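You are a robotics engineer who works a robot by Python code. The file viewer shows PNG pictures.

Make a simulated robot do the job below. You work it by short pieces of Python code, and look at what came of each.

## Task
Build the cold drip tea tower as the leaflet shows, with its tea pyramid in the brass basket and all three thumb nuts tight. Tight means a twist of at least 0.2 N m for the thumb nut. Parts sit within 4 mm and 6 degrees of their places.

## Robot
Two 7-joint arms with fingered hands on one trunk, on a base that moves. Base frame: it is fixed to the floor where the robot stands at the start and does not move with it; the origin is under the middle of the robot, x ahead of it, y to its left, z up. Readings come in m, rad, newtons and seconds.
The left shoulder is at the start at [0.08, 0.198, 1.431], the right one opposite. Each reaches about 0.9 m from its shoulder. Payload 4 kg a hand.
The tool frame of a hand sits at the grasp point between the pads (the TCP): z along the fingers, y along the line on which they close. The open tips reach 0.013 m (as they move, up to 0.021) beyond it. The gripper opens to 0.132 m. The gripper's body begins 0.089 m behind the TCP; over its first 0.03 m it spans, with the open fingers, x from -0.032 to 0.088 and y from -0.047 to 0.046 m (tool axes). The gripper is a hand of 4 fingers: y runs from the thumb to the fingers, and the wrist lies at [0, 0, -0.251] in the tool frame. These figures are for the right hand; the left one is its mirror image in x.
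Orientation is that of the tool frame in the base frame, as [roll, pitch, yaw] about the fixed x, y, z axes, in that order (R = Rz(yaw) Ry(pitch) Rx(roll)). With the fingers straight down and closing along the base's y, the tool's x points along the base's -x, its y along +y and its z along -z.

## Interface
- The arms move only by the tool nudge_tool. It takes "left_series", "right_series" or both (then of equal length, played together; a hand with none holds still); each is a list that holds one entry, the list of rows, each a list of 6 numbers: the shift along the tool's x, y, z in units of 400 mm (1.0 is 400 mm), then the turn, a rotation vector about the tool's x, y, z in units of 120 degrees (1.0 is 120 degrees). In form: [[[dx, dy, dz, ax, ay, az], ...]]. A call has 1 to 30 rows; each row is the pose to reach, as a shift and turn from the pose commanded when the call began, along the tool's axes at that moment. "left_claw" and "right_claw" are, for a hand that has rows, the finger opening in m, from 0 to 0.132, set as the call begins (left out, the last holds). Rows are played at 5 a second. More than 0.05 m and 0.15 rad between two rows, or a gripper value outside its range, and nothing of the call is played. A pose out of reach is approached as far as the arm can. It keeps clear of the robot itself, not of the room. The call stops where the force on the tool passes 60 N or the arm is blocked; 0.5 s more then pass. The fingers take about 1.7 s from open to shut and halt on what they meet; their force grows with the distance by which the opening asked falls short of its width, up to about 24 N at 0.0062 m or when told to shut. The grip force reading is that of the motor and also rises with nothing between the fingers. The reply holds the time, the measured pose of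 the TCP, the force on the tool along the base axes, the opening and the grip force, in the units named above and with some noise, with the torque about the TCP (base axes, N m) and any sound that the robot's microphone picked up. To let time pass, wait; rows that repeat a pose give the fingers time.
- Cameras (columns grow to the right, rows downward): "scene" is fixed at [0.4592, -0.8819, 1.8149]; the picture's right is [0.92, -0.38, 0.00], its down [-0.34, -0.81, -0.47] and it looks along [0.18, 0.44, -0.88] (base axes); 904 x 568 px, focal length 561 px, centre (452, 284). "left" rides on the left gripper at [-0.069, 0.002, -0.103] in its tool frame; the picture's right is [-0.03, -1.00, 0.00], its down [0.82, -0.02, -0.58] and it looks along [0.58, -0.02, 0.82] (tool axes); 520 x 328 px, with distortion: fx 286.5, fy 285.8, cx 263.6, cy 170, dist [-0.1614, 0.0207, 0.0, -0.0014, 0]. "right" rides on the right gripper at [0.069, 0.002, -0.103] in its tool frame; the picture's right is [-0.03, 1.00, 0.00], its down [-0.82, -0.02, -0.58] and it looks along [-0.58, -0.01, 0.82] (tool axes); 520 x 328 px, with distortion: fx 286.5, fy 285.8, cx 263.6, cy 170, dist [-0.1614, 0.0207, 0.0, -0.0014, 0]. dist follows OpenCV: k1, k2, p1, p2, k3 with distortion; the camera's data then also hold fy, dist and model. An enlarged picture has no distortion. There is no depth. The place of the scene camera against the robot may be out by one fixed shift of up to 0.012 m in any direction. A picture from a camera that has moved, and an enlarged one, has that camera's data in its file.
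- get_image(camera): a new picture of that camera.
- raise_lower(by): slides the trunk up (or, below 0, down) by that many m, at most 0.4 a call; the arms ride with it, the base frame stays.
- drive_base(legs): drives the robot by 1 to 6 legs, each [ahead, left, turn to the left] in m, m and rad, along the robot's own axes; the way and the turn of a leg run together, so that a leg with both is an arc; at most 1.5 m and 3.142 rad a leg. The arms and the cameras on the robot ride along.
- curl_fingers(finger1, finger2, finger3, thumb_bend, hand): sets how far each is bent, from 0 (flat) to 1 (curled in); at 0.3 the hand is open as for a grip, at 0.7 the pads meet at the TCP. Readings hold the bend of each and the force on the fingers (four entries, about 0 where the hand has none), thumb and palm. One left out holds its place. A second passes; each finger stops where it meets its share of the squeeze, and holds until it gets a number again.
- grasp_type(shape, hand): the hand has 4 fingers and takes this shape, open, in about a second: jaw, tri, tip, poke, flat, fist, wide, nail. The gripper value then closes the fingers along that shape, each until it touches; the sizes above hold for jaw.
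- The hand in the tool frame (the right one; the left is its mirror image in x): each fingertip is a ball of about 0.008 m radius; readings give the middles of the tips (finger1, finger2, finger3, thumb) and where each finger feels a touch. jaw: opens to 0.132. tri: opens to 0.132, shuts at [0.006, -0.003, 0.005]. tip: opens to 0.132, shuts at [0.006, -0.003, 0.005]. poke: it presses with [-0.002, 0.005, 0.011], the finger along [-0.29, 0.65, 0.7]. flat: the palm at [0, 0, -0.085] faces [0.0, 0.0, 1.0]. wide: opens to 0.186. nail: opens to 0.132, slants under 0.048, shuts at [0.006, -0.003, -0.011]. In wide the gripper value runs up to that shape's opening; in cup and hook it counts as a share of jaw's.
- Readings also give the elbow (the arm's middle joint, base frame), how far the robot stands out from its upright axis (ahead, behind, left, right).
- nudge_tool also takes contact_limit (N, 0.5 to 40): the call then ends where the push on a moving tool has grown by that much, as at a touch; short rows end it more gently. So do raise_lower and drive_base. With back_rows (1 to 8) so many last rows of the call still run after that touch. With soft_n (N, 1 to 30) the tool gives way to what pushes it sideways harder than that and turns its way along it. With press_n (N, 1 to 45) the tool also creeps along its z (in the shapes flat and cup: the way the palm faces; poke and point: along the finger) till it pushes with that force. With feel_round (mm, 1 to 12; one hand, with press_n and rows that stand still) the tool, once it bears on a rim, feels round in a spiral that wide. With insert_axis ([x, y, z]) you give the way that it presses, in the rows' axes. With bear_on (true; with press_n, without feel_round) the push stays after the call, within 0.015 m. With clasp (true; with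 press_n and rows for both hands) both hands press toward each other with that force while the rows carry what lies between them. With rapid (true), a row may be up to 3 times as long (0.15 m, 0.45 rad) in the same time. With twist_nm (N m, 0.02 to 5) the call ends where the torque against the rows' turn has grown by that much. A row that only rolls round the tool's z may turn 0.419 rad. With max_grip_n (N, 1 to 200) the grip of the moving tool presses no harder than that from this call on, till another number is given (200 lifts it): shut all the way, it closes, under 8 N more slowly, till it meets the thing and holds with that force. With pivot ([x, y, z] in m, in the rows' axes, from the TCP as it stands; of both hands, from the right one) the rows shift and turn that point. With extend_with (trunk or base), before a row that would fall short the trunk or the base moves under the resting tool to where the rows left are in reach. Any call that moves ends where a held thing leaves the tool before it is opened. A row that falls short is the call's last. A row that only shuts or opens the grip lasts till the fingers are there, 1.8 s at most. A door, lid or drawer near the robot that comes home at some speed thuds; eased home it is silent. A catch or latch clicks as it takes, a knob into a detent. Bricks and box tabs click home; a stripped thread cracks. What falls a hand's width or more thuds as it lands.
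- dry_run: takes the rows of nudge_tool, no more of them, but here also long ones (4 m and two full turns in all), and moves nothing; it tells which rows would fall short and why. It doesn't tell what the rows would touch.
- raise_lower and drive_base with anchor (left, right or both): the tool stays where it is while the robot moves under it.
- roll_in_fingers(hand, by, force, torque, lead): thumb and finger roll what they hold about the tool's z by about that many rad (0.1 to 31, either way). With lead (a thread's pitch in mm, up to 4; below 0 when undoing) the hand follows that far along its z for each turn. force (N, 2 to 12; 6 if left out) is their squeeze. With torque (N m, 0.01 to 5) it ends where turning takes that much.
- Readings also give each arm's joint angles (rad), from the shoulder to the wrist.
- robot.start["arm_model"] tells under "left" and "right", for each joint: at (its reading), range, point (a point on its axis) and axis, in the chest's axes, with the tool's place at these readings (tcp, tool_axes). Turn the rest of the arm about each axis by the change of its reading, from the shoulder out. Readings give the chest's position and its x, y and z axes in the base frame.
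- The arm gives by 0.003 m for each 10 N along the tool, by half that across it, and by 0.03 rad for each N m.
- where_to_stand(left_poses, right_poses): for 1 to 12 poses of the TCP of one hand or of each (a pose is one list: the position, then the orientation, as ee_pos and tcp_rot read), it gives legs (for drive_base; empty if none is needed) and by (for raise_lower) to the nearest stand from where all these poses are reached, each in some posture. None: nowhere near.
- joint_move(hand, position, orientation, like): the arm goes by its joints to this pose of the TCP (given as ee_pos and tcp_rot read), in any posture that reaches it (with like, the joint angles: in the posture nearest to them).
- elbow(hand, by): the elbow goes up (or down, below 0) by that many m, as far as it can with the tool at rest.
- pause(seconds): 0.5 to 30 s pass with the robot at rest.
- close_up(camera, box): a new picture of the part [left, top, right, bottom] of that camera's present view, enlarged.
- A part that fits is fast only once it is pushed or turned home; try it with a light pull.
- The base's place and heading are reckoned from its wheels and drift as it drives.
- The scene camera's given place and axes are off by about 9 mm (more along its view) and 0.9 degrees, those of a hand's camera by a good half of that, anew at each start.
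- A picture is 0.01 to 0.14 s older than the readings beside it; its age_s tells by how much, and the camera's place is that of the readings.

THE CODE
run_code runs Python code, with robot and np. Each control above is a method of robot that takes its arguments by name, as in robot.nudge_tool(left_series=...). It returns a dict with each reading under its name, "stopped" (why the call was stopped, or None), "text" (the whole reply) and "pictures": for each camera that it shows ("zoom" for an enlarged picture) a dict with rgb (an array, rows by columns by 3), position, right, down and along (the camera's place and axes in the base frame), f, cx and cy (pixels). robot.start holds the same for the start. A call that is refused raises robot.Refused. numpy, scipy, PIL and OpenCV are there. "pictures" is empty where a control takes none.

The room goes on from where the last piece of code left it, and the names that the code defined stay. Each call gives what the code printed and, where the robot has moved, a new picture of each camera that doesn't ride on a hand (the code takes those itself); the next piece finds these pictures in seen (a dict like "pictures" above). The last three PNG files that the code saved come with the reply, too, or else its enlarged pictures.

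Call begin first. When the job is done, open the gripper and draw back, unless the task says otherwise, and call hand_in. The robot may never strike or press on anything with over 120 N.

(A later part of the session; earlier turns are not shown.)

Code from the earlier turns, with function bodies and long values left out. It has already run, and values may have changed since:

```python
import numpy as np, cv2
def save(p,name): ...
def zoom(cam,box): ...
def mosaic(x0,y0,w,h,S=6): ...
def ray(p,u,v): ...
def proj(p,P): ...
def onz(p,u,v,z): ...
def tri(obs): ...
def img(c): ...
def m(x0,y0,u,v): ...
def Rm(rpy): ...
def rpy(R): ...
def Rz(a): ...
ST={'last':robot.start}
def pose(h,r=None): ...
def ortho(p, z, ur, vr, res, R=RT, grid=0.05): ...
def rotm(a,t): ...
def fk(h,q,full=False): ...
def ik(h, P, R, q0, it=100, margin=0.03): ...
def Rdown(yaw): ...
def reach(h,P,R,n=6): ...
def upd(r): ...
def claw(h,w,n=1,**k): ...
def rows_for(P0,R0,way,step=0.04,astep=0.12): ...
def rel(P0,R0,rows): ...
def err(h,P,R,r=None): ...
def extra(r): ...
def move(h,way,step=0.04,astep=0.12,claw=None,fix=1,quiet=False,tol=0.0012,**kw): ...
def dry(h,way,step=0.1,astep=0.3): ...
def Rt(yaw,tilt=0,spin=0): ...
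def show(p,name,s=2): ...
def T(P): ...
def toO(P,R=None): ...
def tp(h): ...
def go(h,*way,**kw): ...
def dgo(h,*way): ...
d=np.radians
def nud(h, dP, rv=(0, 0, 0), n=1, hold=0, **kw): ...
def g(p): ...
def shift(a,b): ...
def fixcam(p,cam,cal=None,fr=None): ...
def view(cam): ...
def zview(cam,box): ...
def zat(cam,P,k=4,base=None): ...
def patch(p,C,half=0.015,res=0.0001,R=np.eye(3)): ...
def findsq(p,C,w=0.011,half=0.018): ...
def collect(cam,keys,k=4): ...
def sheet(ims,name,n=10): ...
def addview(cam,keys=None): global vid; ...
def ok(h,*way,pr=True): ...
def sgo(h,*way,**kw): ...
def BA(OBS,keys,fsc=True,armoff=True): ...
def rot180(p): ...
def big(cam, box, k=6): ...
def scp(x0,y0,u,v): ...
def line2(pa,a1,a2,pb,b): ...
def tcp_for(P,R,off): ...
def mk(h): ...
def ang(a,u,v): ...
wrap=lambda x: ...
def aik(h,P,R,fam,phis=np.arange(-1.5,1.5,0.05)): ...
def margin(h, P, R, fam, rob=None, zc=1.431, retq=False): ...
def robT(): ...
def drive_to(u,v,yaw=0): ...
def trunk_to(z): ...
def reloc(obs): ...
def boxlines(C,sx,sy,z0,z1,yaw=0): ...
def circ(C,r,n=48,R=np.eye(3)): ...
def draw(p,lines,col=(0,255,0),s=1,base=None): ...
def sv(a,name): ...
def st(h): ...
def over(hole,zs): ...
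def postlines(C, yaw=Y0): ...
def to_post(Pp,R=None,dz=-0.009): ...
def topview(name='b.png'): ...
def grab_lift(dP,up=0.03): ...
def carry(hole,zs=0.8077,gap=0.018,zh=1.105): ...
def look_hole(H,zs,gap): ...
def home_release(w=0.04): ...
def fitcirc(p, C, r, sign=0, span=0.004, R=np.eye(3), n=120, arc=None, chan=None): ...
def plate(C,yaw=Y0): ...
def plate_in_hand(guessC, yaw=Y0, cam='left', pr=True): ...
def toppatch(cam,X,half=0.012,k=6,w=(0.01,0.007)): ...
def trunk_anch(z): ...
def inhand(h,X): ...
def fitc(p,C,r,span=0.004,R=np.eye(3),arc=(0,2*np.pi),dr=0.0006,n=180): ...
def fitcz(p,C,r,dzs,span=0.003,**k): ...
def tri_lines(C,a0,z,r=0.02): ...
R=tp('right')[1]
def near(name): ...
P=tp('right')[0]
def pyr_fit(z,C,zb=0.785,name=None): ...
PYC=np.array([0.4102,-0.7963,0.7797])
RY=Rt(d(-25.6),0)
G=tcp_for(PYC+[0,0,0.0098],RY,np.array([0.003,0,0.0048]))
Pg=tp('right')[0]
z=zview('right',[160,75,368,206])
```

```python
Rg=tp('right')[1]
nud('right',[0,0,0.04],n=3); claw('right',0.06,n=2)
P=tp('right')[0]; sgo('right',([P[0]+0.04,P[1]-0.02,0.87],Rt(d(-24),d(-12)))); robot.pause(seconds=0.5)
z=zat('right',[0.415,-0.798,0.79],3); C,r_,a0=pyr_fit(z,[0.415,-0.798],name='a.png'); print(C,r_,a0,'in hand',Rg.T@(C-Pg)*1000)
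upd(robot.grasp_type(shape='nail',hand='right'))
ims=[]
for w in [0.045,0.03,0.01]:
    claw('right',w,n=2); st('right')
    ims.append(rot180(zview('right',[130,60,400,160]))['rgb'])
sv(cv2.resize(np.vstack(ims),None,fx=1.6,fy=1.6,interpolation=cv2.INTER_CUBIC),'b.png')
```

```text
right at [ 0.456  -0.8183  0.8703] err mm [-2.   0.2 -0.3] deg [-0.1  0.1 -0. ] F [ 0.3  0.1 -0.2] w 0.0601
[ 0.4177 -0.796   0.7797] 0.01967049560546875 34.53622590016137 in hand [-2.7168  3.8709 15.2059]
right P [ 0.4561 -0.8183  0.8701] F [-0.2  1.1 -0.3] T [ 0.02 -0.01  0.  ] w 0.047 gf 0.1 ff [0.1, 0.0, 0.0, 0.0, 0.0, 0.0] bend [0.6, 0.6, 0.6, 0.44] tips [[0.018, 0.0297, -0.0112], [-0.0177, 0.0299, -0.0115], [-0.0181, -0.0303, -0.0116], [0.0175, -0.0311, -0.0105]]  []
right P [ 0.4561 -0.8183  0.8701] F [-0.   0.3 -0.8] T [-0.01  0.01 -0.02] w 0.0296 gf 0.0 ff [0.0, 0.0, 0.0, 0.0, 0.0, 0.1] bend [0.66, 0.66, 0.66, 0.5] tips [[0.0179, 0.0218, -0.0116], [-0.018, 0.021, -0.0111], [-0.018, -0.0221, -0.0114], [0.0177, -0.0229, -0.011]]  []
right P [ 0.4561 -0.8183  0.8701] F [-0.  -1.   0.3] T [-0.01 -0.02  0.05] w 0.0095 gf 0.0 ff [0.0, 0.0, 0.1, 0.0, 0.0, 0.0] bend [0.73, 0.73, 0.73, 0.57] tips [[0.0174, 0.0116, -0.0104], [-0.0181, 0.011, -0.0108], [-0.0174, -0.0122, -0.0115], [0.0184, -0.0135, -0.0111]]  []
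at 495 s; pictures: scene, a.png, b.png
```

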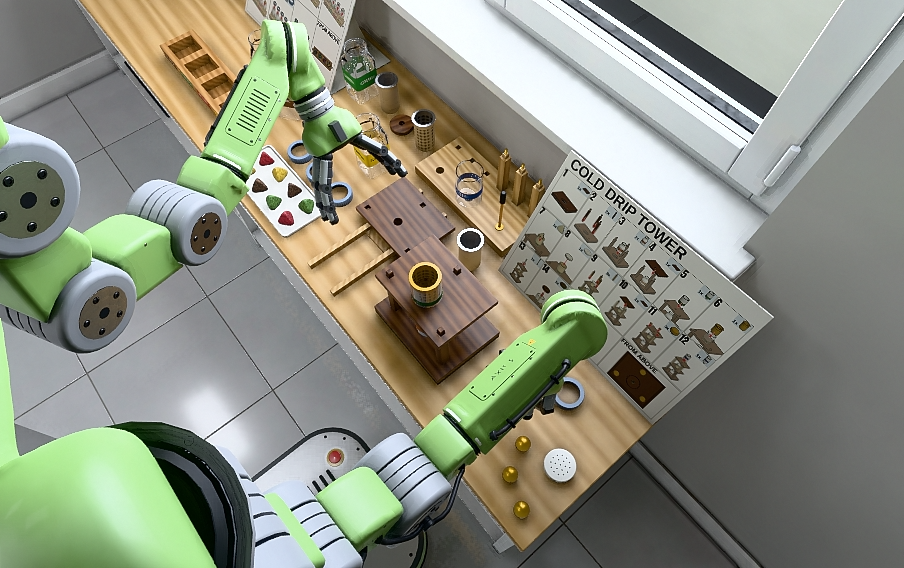

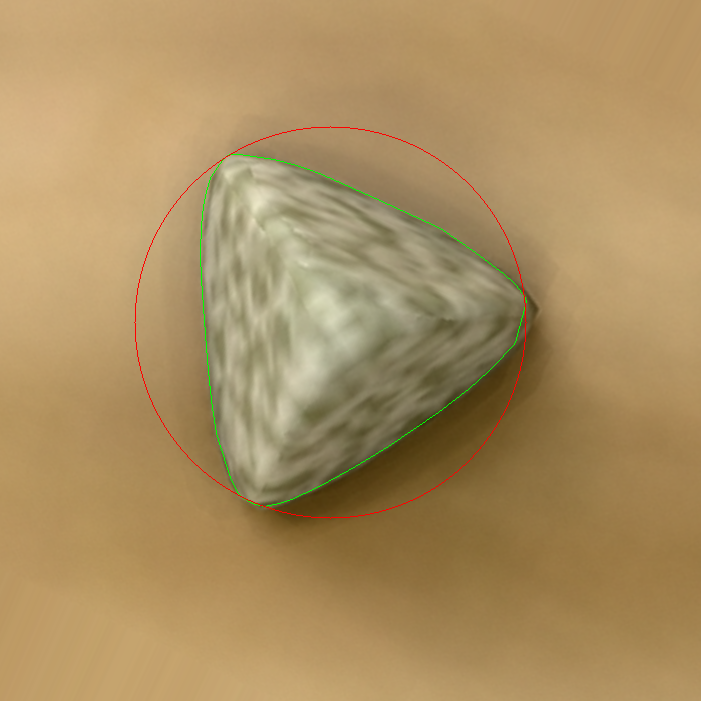

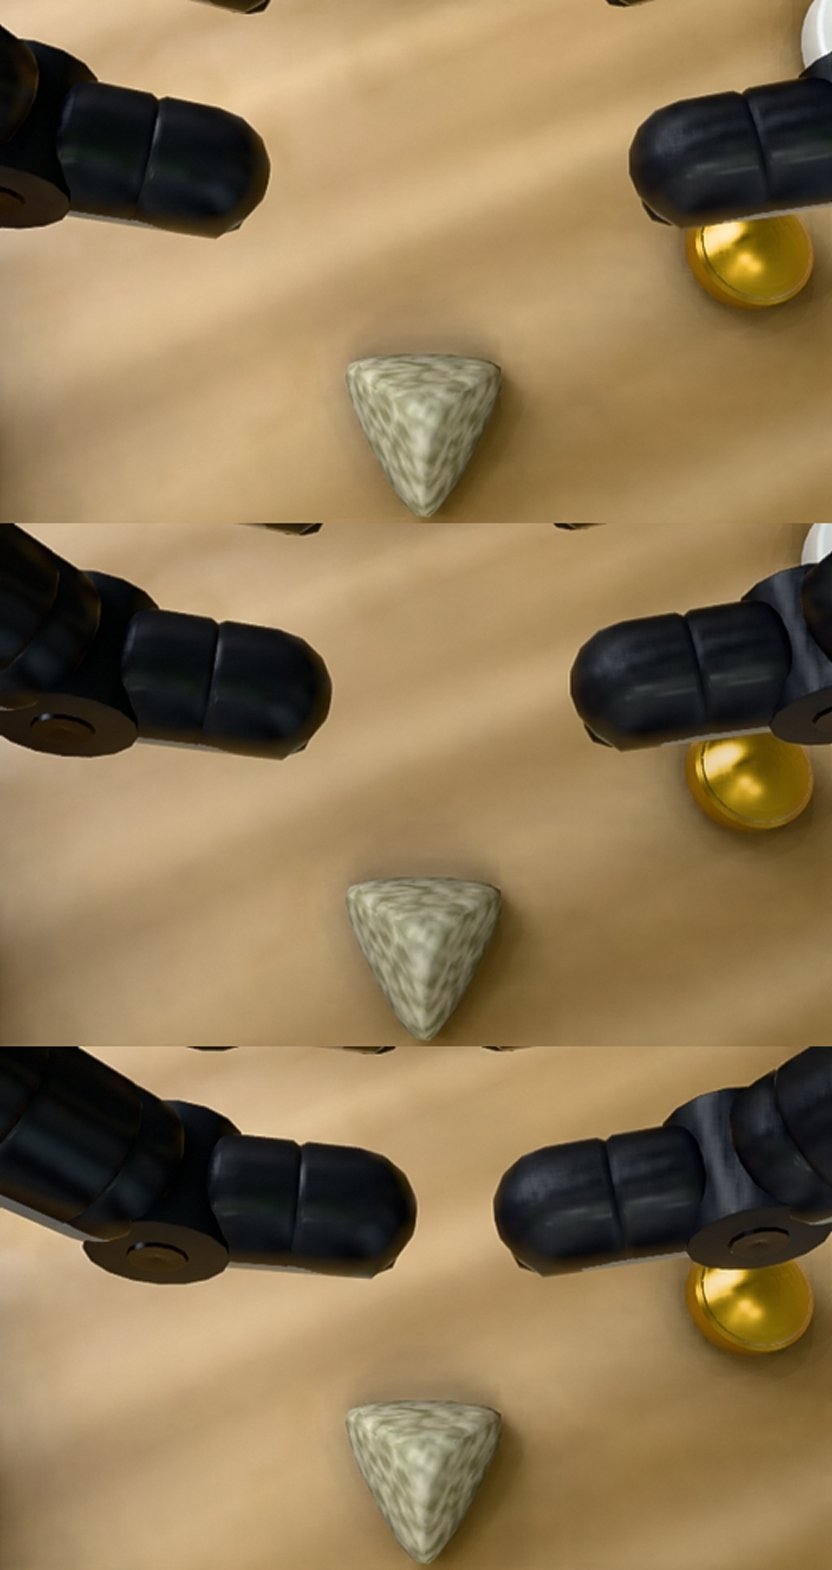

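```python
PYC=C+[0,-0.0005,0]; PYA=a0
sgo('right',([0.45,-0.80,0.95],Rt(0,0)),([0.45,-0.76,1.06],Rt(d(45),0)),([0.45,-0.62,1.06],Rt(d(90),0)),claw=0.03); robot.pause(seconds=0.5)
P,R=tp('right'); z=rot180(zat('left',P+R@[-0.018,0,-0.015],6))
L_=sum([circ(P+R@np.array(t),0.008,R=R@rotm([0,1,0],np.pi/2)) for t in ST['last']['right_fingertips'][1:3]],[])
o=draw(z,L_,s=3); sv((255*(o/255.)**0.6).astype(np.uint8),'a.png')
```

```text
right at [ 0.4512 -0.6182  1.0615] err mm [-1.2 -1.8 -1.5] deg [-0.1  0.1  0. ] F [-0.1 -0.6  0.5] w 0.0283
at 501 s; pictures: scene, a.png
```

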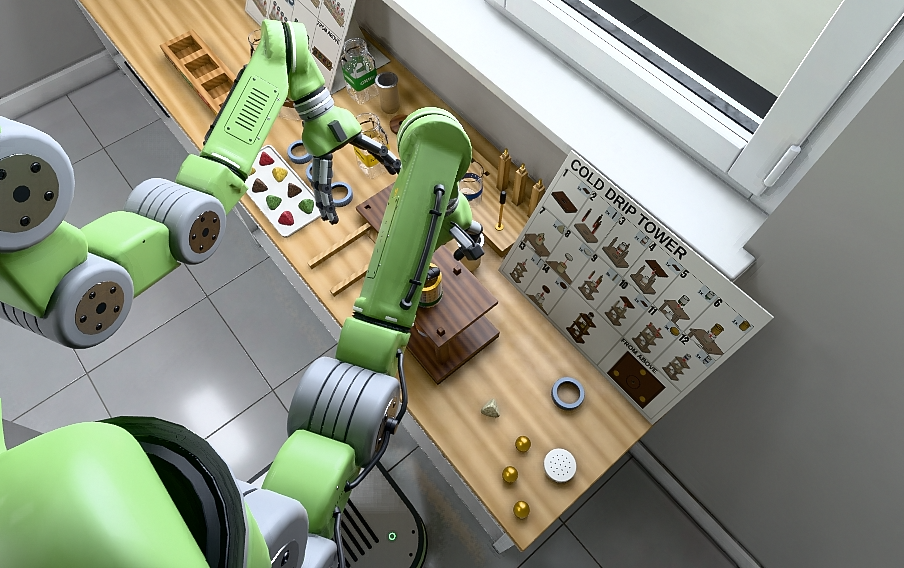

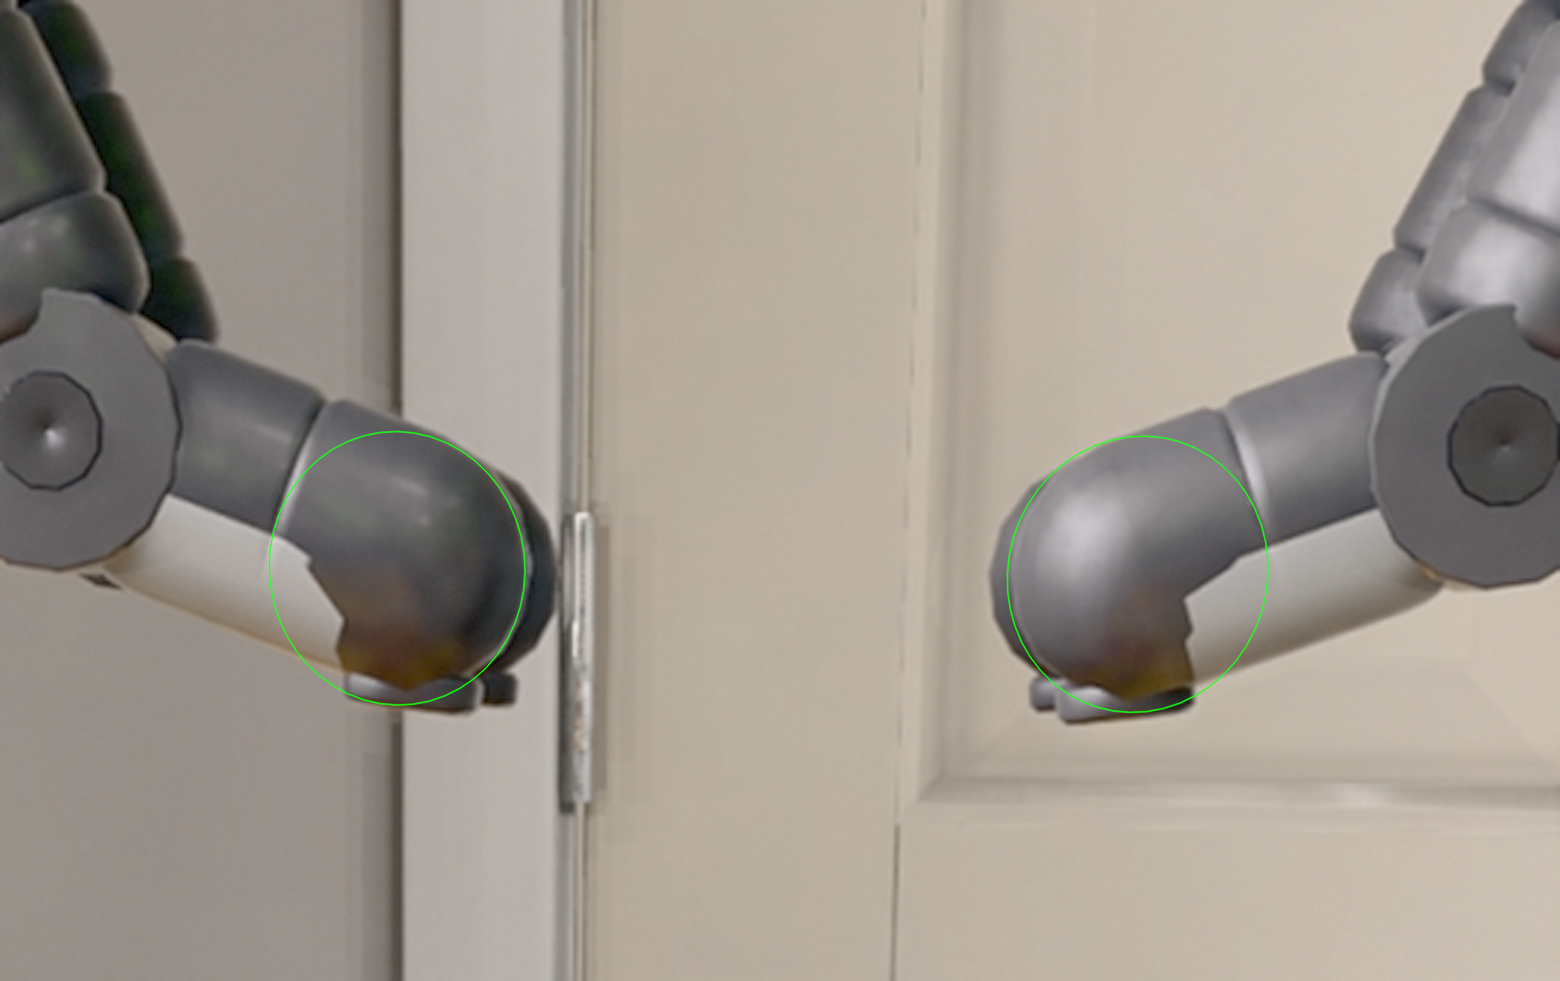

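```python
RY=Rt(d(PYA-30),0); ax=np.array([np.cos(d(PYA-120)),np.sin(d(PYA-120)),0])
NAIL=np.array([0.018,0,-0.0025])
G=tcp_for(PYC+ax*0.0042,RY,NAIL); print(G)
sgo('right',([0.45,-0.76,1.06],Rt(d(45),0)),([0.44,-0.80,0.95],RY),G+[0,0,0.05],claw=0.044); 
sgo('right',(G+[0,0,0.005],RY),contact_limit=2.5,step=0.008); robot.pause(seconds=0.5)
def pyview(name):
    z=zview('right',[160,75,368,206]); P,R=tp('right'); tips=np.array(ST['last']['right_fingertips'])
    a,b=[P+R@t for t in (tips[0],tips[3])]
    L_=[(a,b)]+[(np.r_[a[:2],zz],np.r_[b[:2],zz]) for zz in (0.784,0.8095)]
    sv(draw(z,L_,s=2),name); return z
z=pyview('a.png'); st('right')
```

```text
[ 0.436  -0.7993  0.7772]
right at [ 0.4368 -0.8003  0.8279] err mm [-0.8  1.  -0.7] deg [-0.   0.5  0. ] F [ 0.3  0.1 -0.8] w 0.0432
right at [ 0.4356 -0.7988  0.7815] err mm [ 0.4 -0.5  0.7] deg [ 0.4  0.  -0. ] F [-0.5  0.1  0.2] w 0.0432
right P [ 0.4356 -0.7988  0.7815] F [-0.5  0.1  0.2] T [ 0.   -0.03 -0.02] w 0.0432 gf 0.1 ff [0.1, 0.1, 0.0, 0.0, 0.0, 0.0] bend [0.61, 0.6, 0.61, 0.45] tips [[0.0183, 0.0296, -0.0108], [-0.0177, 0.0297, -0.0108], [-0.0176, -0.0301, -0.0113], [0.0175, -0.0302, -0.011]]  []
at 508 s; pictures: scene, a.png
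```

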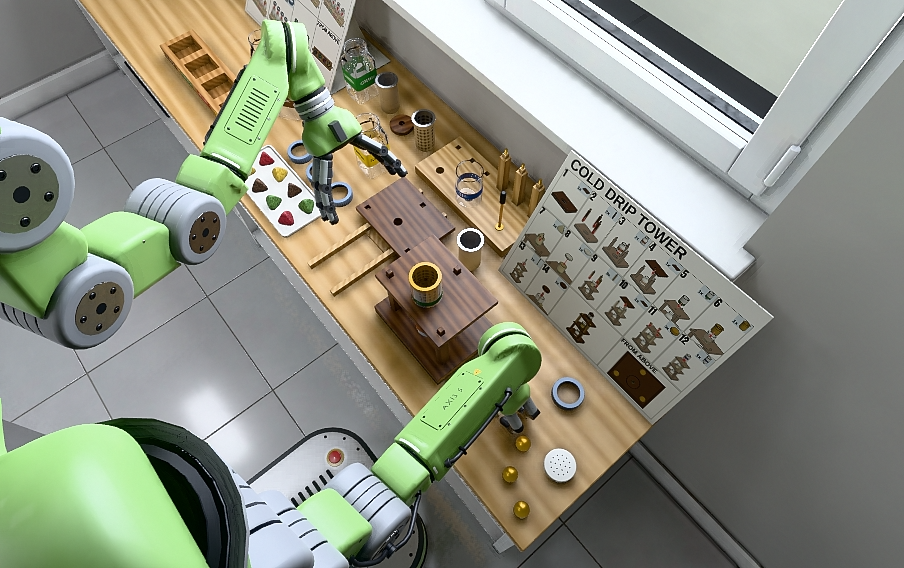

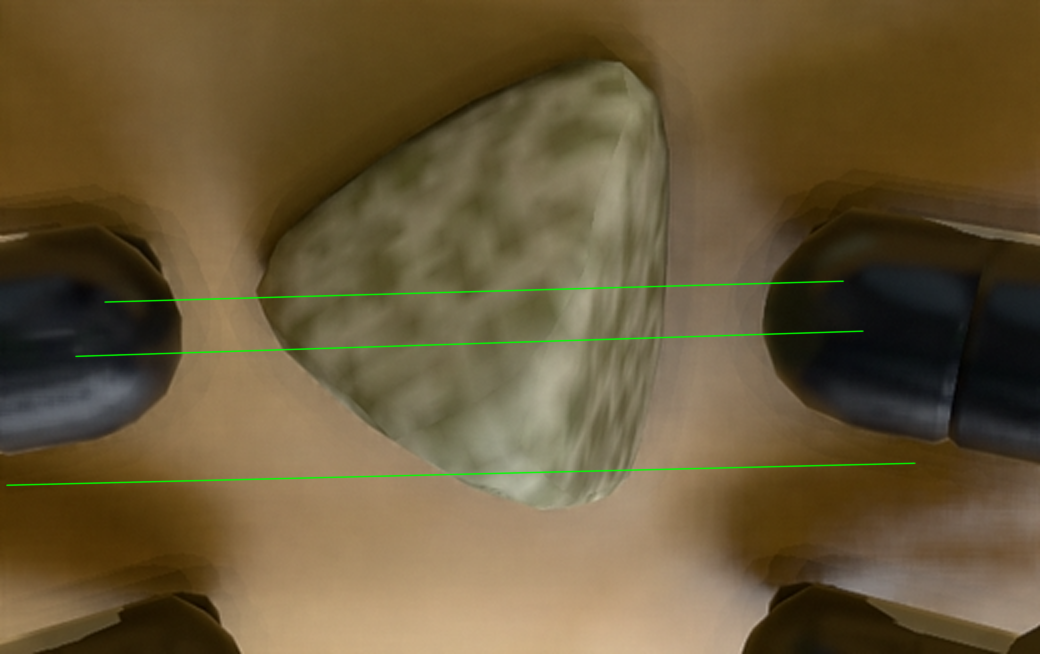

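```python
R=tp('right')[1]; nud('right',R@np.array([-0.0005,0,0.0]))
r=upd(robot.nudge_tool(right_series=[[[0]*6]*6],press_n=3)); st('right')
r=upd(robot.nudge_tool(right_series=[[[0]*6]*4],right_claw=0.0,press_n=3,max_grip_n=5)); st('right'); Pg=tp('right')[0]
pyview('a.png')
nud('right',[0,0,0.016],n=2,hold=2); st('right'); pyview('b.png')
```

```text
right P [ 0.4349 -0.7999  0.7769] F [ 0.6 -0.6  3. ] T [ 0.04 -0.03 -0.05] w 0.0429 gf 0.0 ff [1.2, 0.7, 0.9, 0.0, 0.1, 0.1] bend [0.61, 0.61, 0.6, 0.45] tips [[0.0185, 0.0292, -0.0105], [-0.0177, 0.0297, -0.0108], [-0.0176, -0.0301, -0.0113], [0.0175, -0.0302, -0.011]]  [('right_touch', [[0.0199, 0.0248, -0.003], [-0.0181, 0.0259, -0.0029], [-0.0175, -0.0255, -0.0027], None])]
right P [ 0.4347 -0.7999  0.7766] F [ 1.  -0.2  1.8] T [ 0.    0.01 -0.03] w 0.0227 gf 0.1 ff [0.9, 0.4, 0.7, 0.0, 0.7, 0.0] bend [0.68, 0.72, 0.72, 0.49] tips [[0.018, 0.0208, -0.0111], [-0.0179, 0.0143, -0.0107], [-0.0176, -0.0139, -0.0113], [0.018, -0.024, -0.0111]]  [('right_touch', [[0.0179, 0.0155, -0.0036], [-0.0177, 0.0143, -0.0034], [-0.0179, -0.0137, -0.0026], [0.021, -0.0199, -0.0033]])]
right P [ 0.4364 -0.7991  0.7924] F [-0.4 -0.3  0.8] T [-0.01  0.03  0.  ] w 0.0067 gf 4.8 ff [3.0, 0.0, 0.0, 0.1, 3.0, 0.0] bend [0.7, 0.75, 0.75, 0.56] tips [[0.0181, 0.0174, -0.011], [-0.0179, 0.0059, -0.01], [-0.0179, -0.0062, -0.0105], [0.0174, -0.0138, -0.0109]]  [('right_touch', [[0.0169, 0.0121, -0.0044], None, None, [0.0171, -0.0087, -0.003]])]
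at 513 s; pictures: scene, a.png, b.png
```

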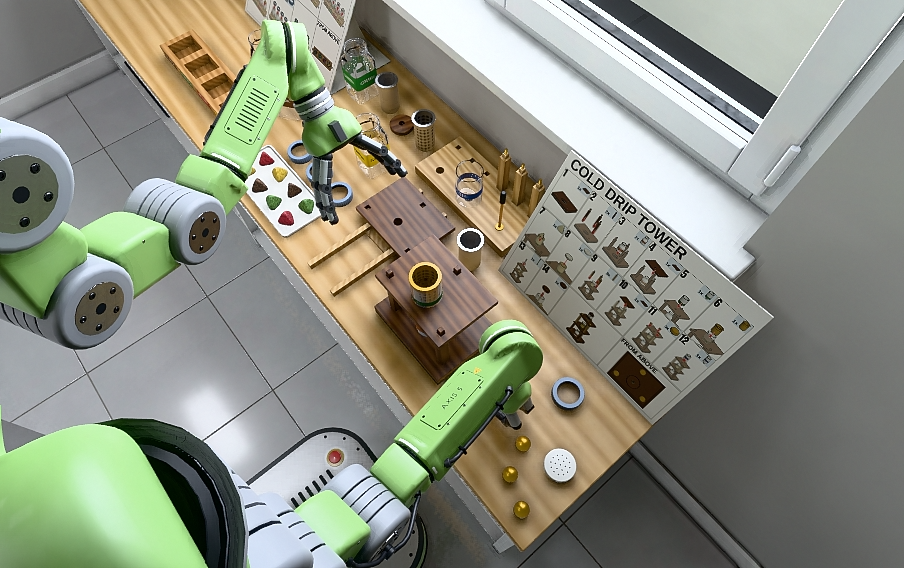

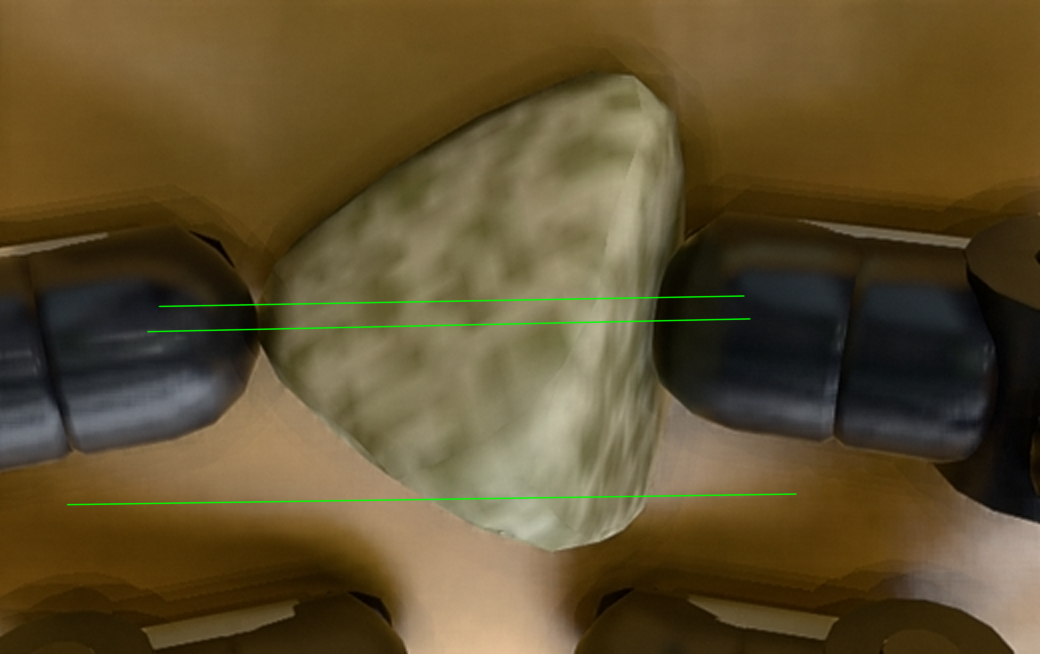

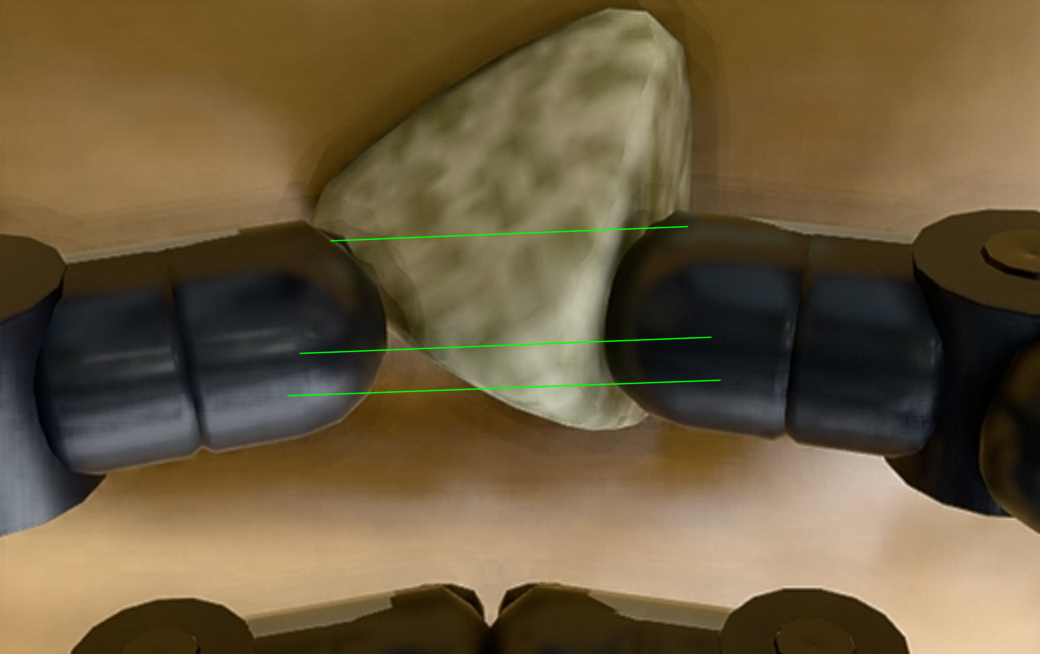

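```python
nud('right',[0,0,0.010],n=2,hold=1); st('right'); pyview('a.png')
upd(robot.pause(seconds=2)); st('right'); pyview('b.png')
```

```text
right P [ 0.4351 -0.7986  0.8022] F [ 0.7 -0.9  0.7] T [0.04 0.02 0.01] w 0.0018 gf 4.9 ff [1.3, 0.1, 0.0, 0.1, 0.8, 0.0] bend [0.74, 0.75, 0.75, 0.88] tips [[0.0181, 0.0099, -0.0133], [-0.0179, 0.0059, -0.01], [-0.0179, -0.0062, -0.0105], [0.0178, -0.0103, -0.0117]]  [('right_touch', [[0.0176, 0.0046, -0.0059], None, None, [0.0184, -0.0035, -0.0053]])]
right P [ 0.4351 -0.7985  0.8025] F [-0.3 -0.7  2.1] T [ 0.05  0.04 -0.04] w 0.0002 gf 5.0 ff [1.6, 0.0, 0.0, 0.0, 1.3, 0.0] bend [0.75, 0.75, 0.75, 0.89] tips [[0.0176, 0.008, -0.0129], [-0.0181, 0.0059, -0.009], [-0.0178, -0.0046, -0.0089], [0.0187, -0.0082, -0.0126]]  [('right_touch', [[0.018, 0.0034, -0.0062], None, None, [0.0177, -0.0024, -0.0065]])]
at 516 s; pictures: scene, a.png, b.png
```

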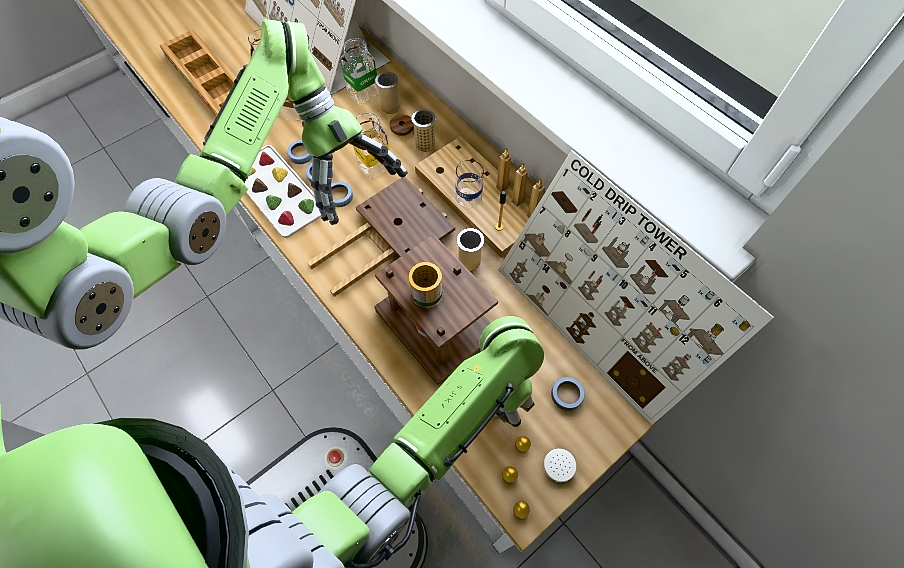

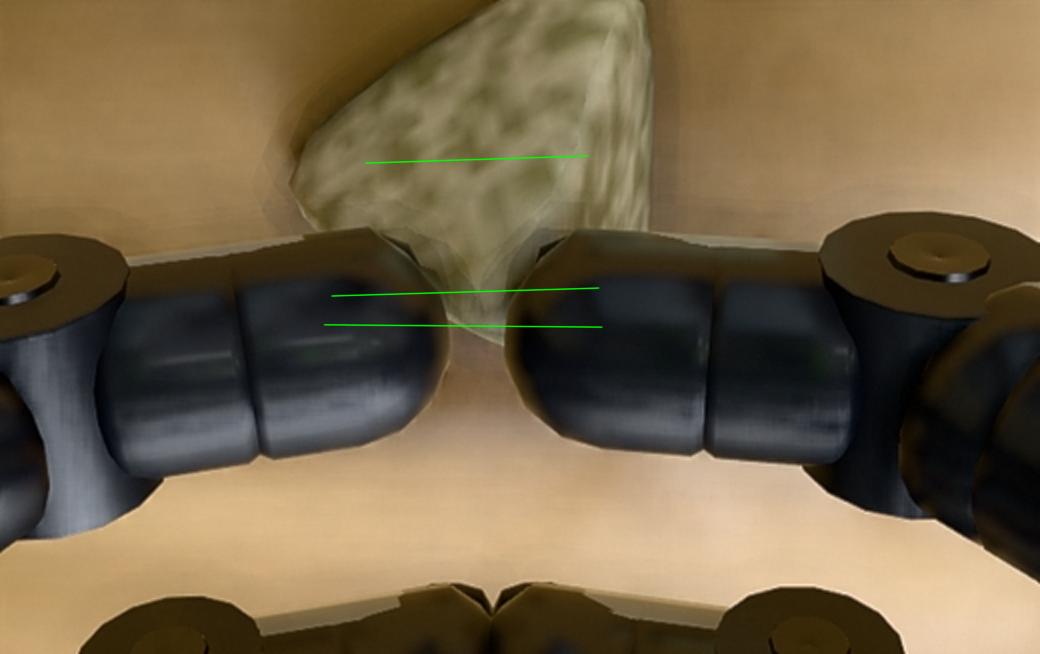

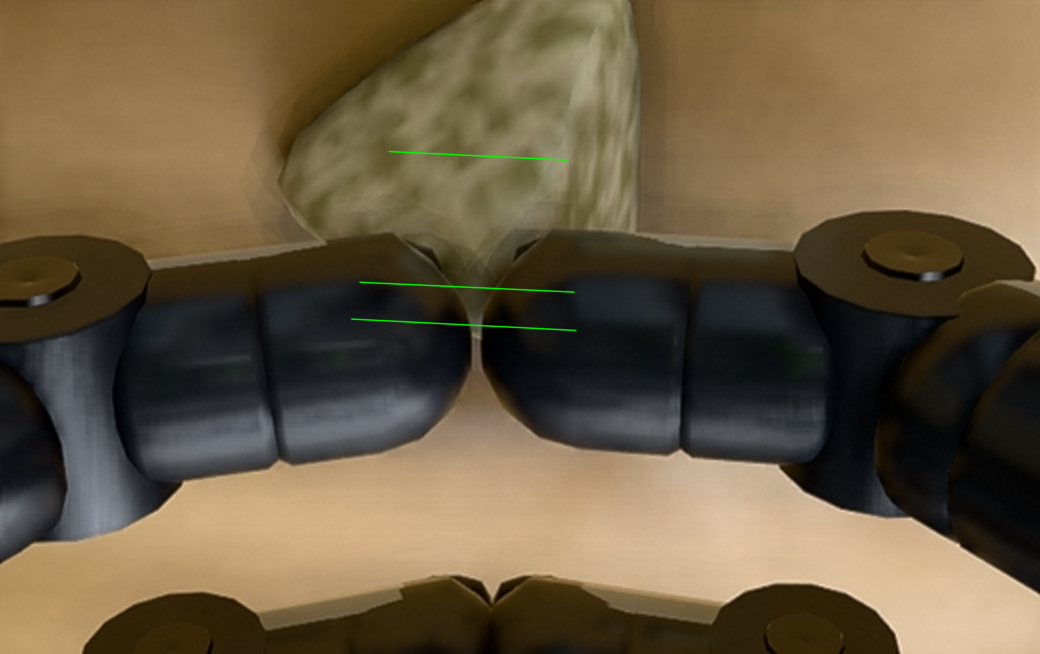

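```python
claw('right',0.046,n=2)
sgo('right',([0.4352,-0.7998,0.7815],RY),contact_limit=2.5,step=0.008); robot.pause(seconds=0.5)
z=pyview('a.png'); st('right')
```

```text
right at [ 0.4357 -0.8005  0.782 ] err mm [-0.5  0.7 -0.5] deg [0.1 0.2 0. ] F [-0.1  0.3 -0.1] w 0.0477
right P [ 0.4357 -0.8005  0.782 ] F [-0.1  0.3 -0.1] T [0.02 0.04 0.02] w 0.0477 gf 0.0 ff [0.0, 0.1, 0.1, 0.0, 0.0, 0.0] bend [0.6, 0.59, 0.6, 0.43] tips [[0.0179, 0.0318, -0.011], [-0.018, 0.0316, -0.0103], [-0.0183, -0.031, -0.0108], [0.018, -0.0312, -0.0114]]  []
at 519 s; pictures: scene, a.png
```

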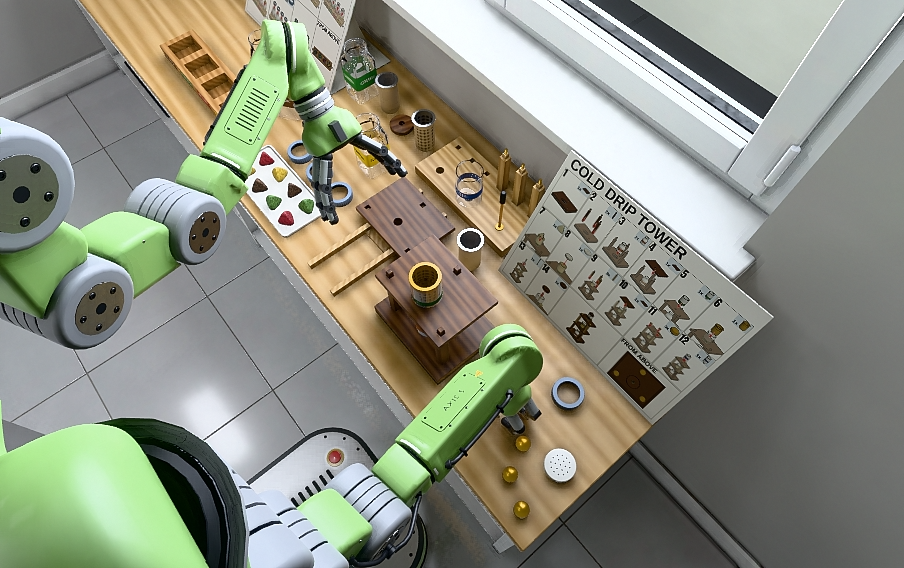

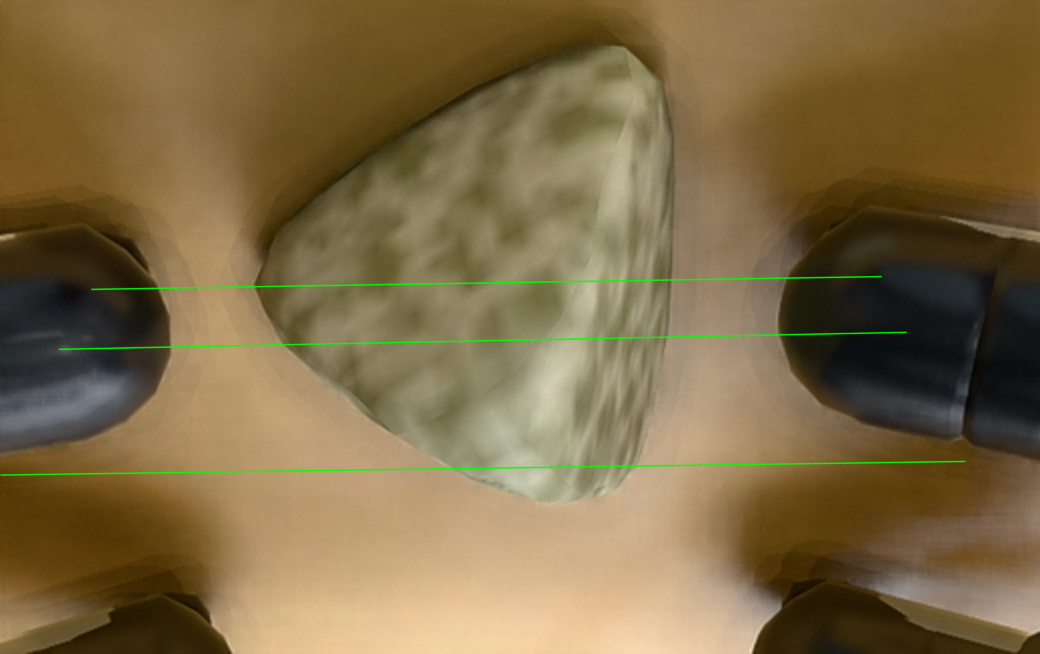

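```python
R=tp('right')[1]; nud('right',R@np.array([-0.0004,0,0.0]))
r=upd(robot.nudge_tool(right_series=[[[0]*6]*6],press_n=3)); st('right')
r=upd(robot.nudge_tool(right_series=[[[0]*6]*14],right_claw=0.0,press_n=3,max_grip_n=4)); st('right'); Pg=tp('right')[0]
pyview('a.png')
if r['right_finger_force']>2.5:
    nud('right',[0,0,0.016],n=2,hold=2); st('right'); pyview('b.png')
```

```text
right P [ 0.4368 -0.8     0.7779] F [-0.2 -0.2  4.1] T [ 0.04  0.02 -0.02] w 0.0477 gf 0.0 ff [1.2, 1.2, 0.5, 0.0, 0.7, 0.0] bend [0.6, 0.6, 0.6, 0.43] tips [[0.0186, 0.0305, -0.0108], [-0.0181, 0.0307, -0.0114], [-0.0183, -0.031, -0.0108], [0.018, -0.0312, -0.0114]]  [('right_touch', [[0.0213, 0.0257, -0.0034], [-0.0159, 0.0274, -0.0036], [-0.015, -0.0269, -0.0027], [0.0224, -0.0269, -0.0028]])]
right P [ 0.4368 -0.8     0.7779] F [-0.1 -0.9  1.5] T [0.04 0.02 0.01] w 0.0128 gf 4.1 ff [4.6, 0.0, 0.0, 0.0, 5.2, 0.0] bend [0.67, 0.75, 0.75, 0.52] tips [[0.0181, 0.0222, -0.011], [-0.0177, 0.007, -0.0114], [-0.018, -0.0057, -0.0109], [0.0178, -0.0203, -0.0116]]  [('right_touch', [[0.0224, 0.0166, -0.0037], None, None, [0.0193, -0.0138, -0.0108]])]
right P [ 0.4359 -0.7998  0.7918] F [ 0.2 -0.4  0.3] T [ 0.02 -0.02  0.01] w 0.0121 gf 3.9 ff [4.0, 0.0, 0.1, 0.0, 4.3, 0.0] bend [0.67, 0.75, 0.75, 0.52] tips [[0.0186, 0.0212, -0.0104], [-0.0177, 0.007, -0.0114], [-0.018, -0.0057, -0.0109], [0.0174, -0.0187, -0.0111]]  [('right_touch', [[0.0203, 0.016, -0.0063], None, None, [0.0198, -0.0135, -0.0101]])]
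at 524 s; pictures: scene, a.png, b.png
```

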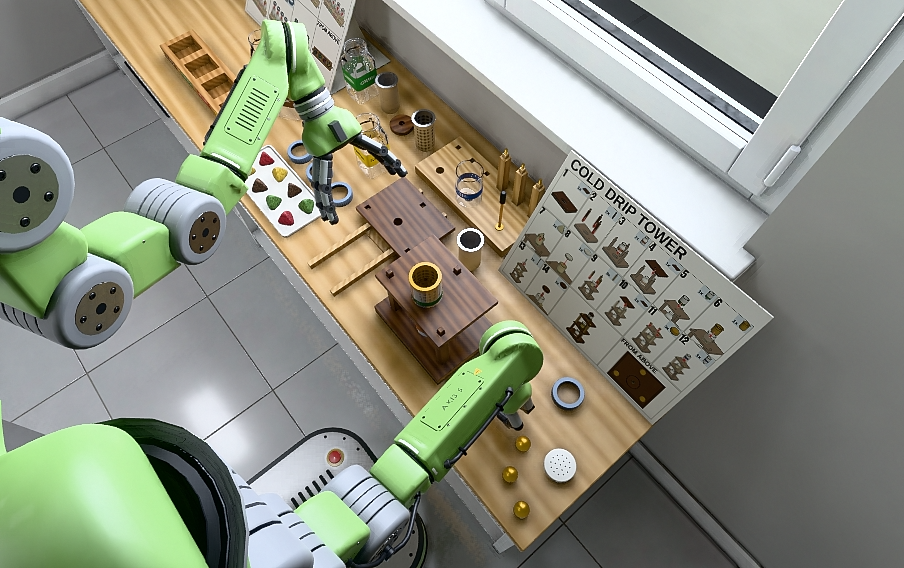

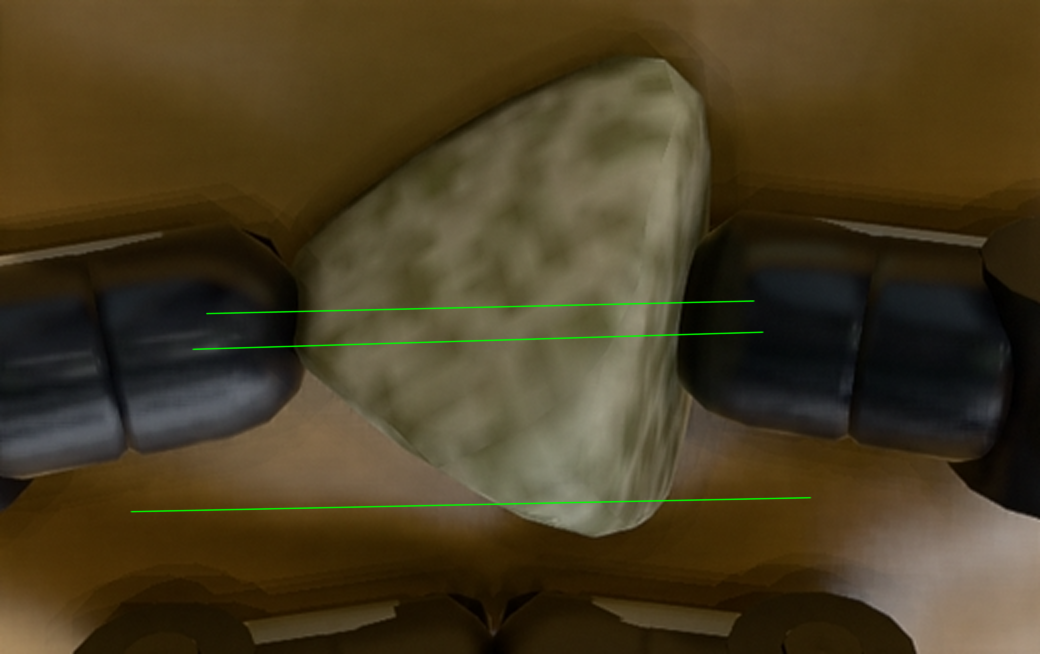

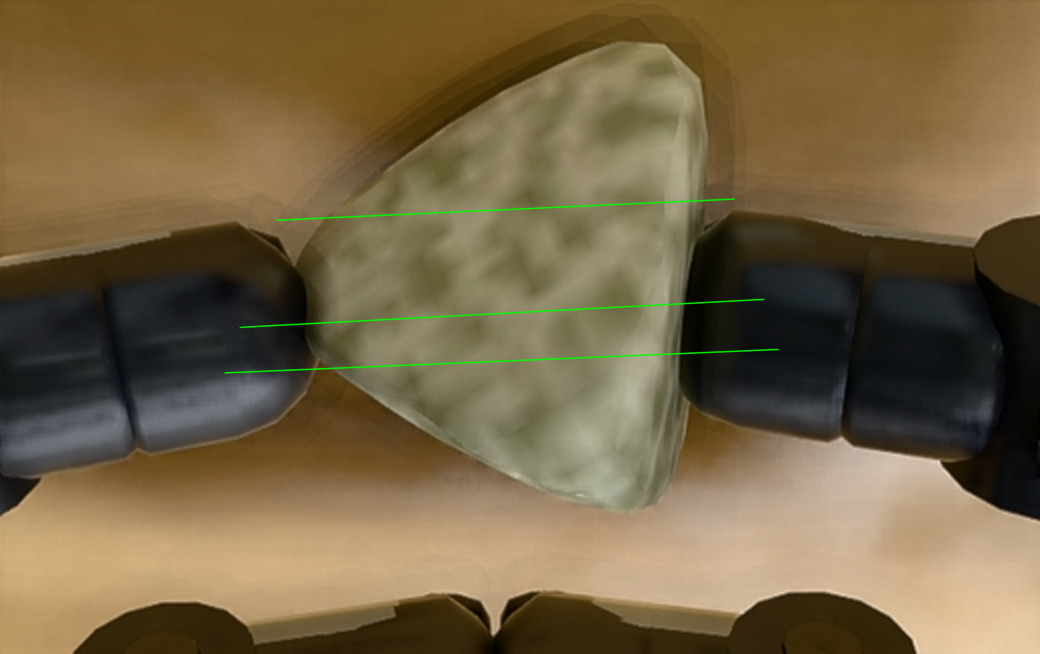

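```python
upd(robot.pause(seconds=2)); st('right'); pyview('a.png')
upd(robot.pause(seconds=3)); st('right'); pyview('b.png')
```

```text
right P [ 0.4359 -0.7998  0.7917] F [ 0.5 -0.1 -0.8] T [ 0.03  0.02 -0.01] w 0.0121 gf 4.3 ff [4.1, 0.0, 0.0, 0.0, 4.4, 0.0] bend [0.67, 0.75, 0.75, 0.52] tips [[0.0186, 0.0212, -0.0104], [-0.0177, 0.007, -0.0114], [-0.018, -0.0057, -0.0109], [0.0174, -0.0187, -0.0111]]  [('right_touch', [[0.0204, 0.0163, -0.0057], None, None, [0.0195, -0.013, -0.0098]])]
right P [ 0.4359 -0.7998  0.7917] F [0.1 0.5 0.1] T [0.01 0.02 0.  ] w 0.0121 gf 4.0 ff [4.0, 0.0, 0.0, 0.0, 4.3, 0.0] bend [0.67, 0.75, 0.75, 0.52] tips [[0.0186, 0.0212, -0.0104], [-0.0177, 0.007, -0.0114], [-0.018, -0.0057, -0.0109], [0.0174, -0.0187, -0.0111]]  [('right_touch', [[0.0192, 0.0159, -0.0061], None, None, [0.0187, -0.0128, -0.0098]])]
at 529 s; pictures: scene, a.png, b.png
```

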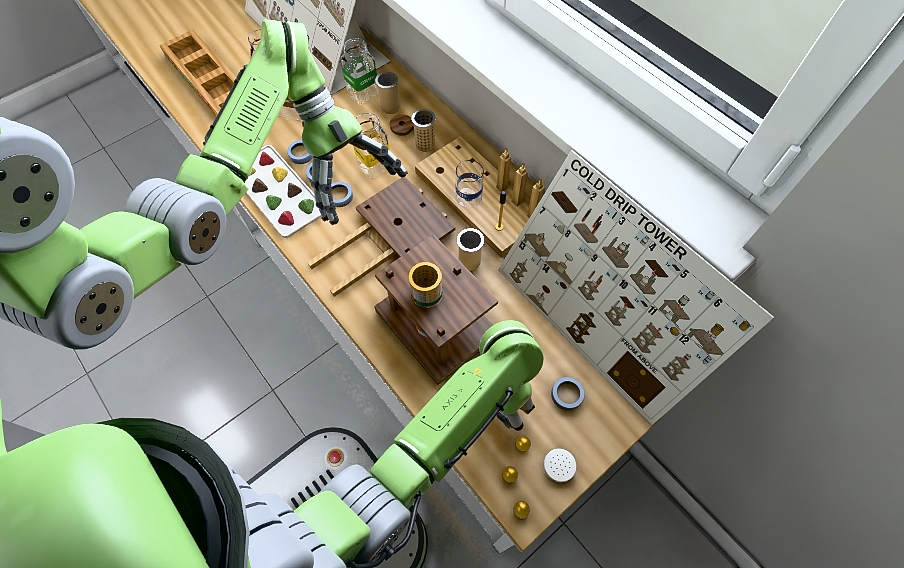

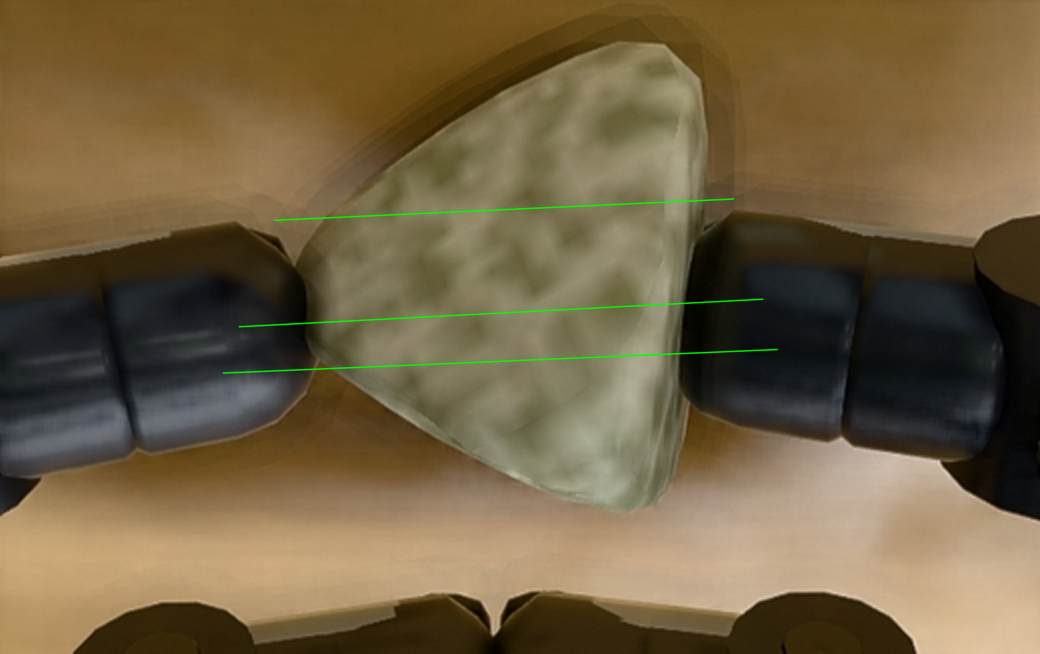

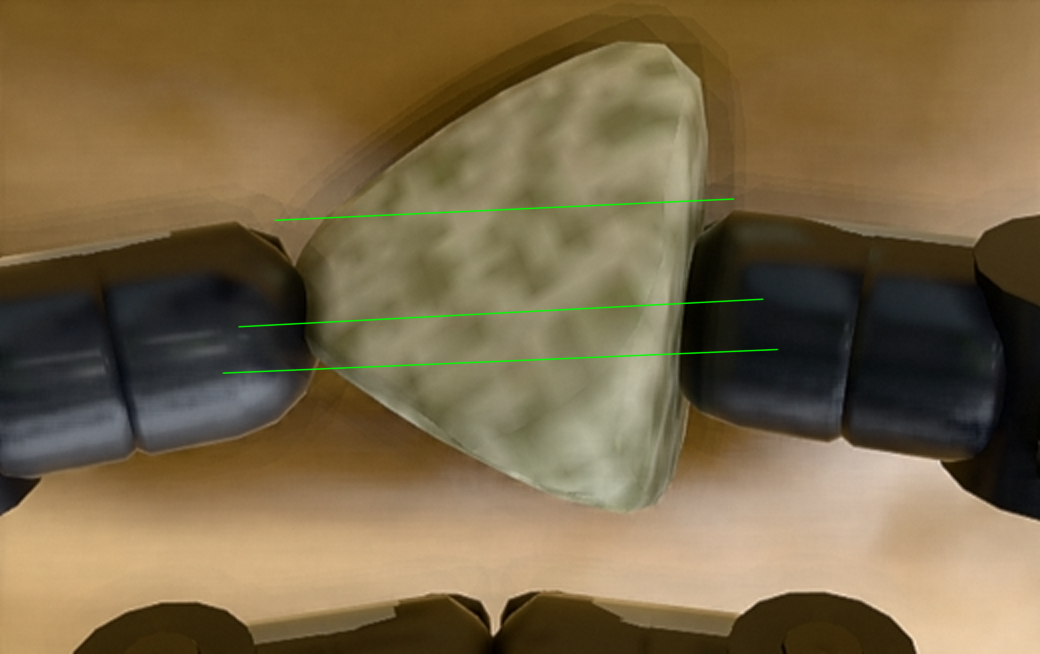

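```python
BC=np.array([0.4325,-0.6012,1.0008])
RY2=Rt(d(-88),0); PYH=np.array([0.019,0.004,-0.003])
G=tcp_for(BC,RY2,PYH)
way=[([0.46,-0.80,0.85],RY),([0.47,-0.79,0.85],Rt(d(-40),0)),([0.48,-0.785,1.03],RY2),([G[0],G[1],1.03],RY2),G+[0,0,0.018]]
r=sgo('right',*way,step=0.015,astep=0.06,fix=0); robot.pause(seconds=0.5); st('right')
z=rot180(zat('left',BC+[0,0,0.02],5)); sv(draw(z,circ(BC,0.021),s=2),'a.png')
z=zview('right',[160,45,368,176]); sv(draw(z,circ(BC,0.021),s=2),'b.png')
```

```text
right at [ 0.428  -0.6218  1.0156] err mm [1.2 1.4 0.2] deg [-0.1 -0.2 -0.3] F [-0.2 -0.2 -0.6] w 0.012
right P [ 0.428  -0.6218  1.0156] F [-0.2 -0.2 -0.6] T [-0.02  0.01 -0.01] w 0.012 gf 3.2 ff [2.8, 0.1, 0.0, 0.1, 2.8, 0.1] bend [0.67, 0.75, 0.75, 0.52] tips [[0.0186, 0.0212, -0.0104], [-0.0177, 0.007, -0.0114], [-0.018, -0.0057, -0.0109], [0.0174, -0.0187, -0.0111]]  [('right_touch', [[0.0198, 0.0147, -0.0084], None, None, [0.0205, -0.0129, -0.0099]])]
at 540 s; pictures: scene, a.png, b.png
```

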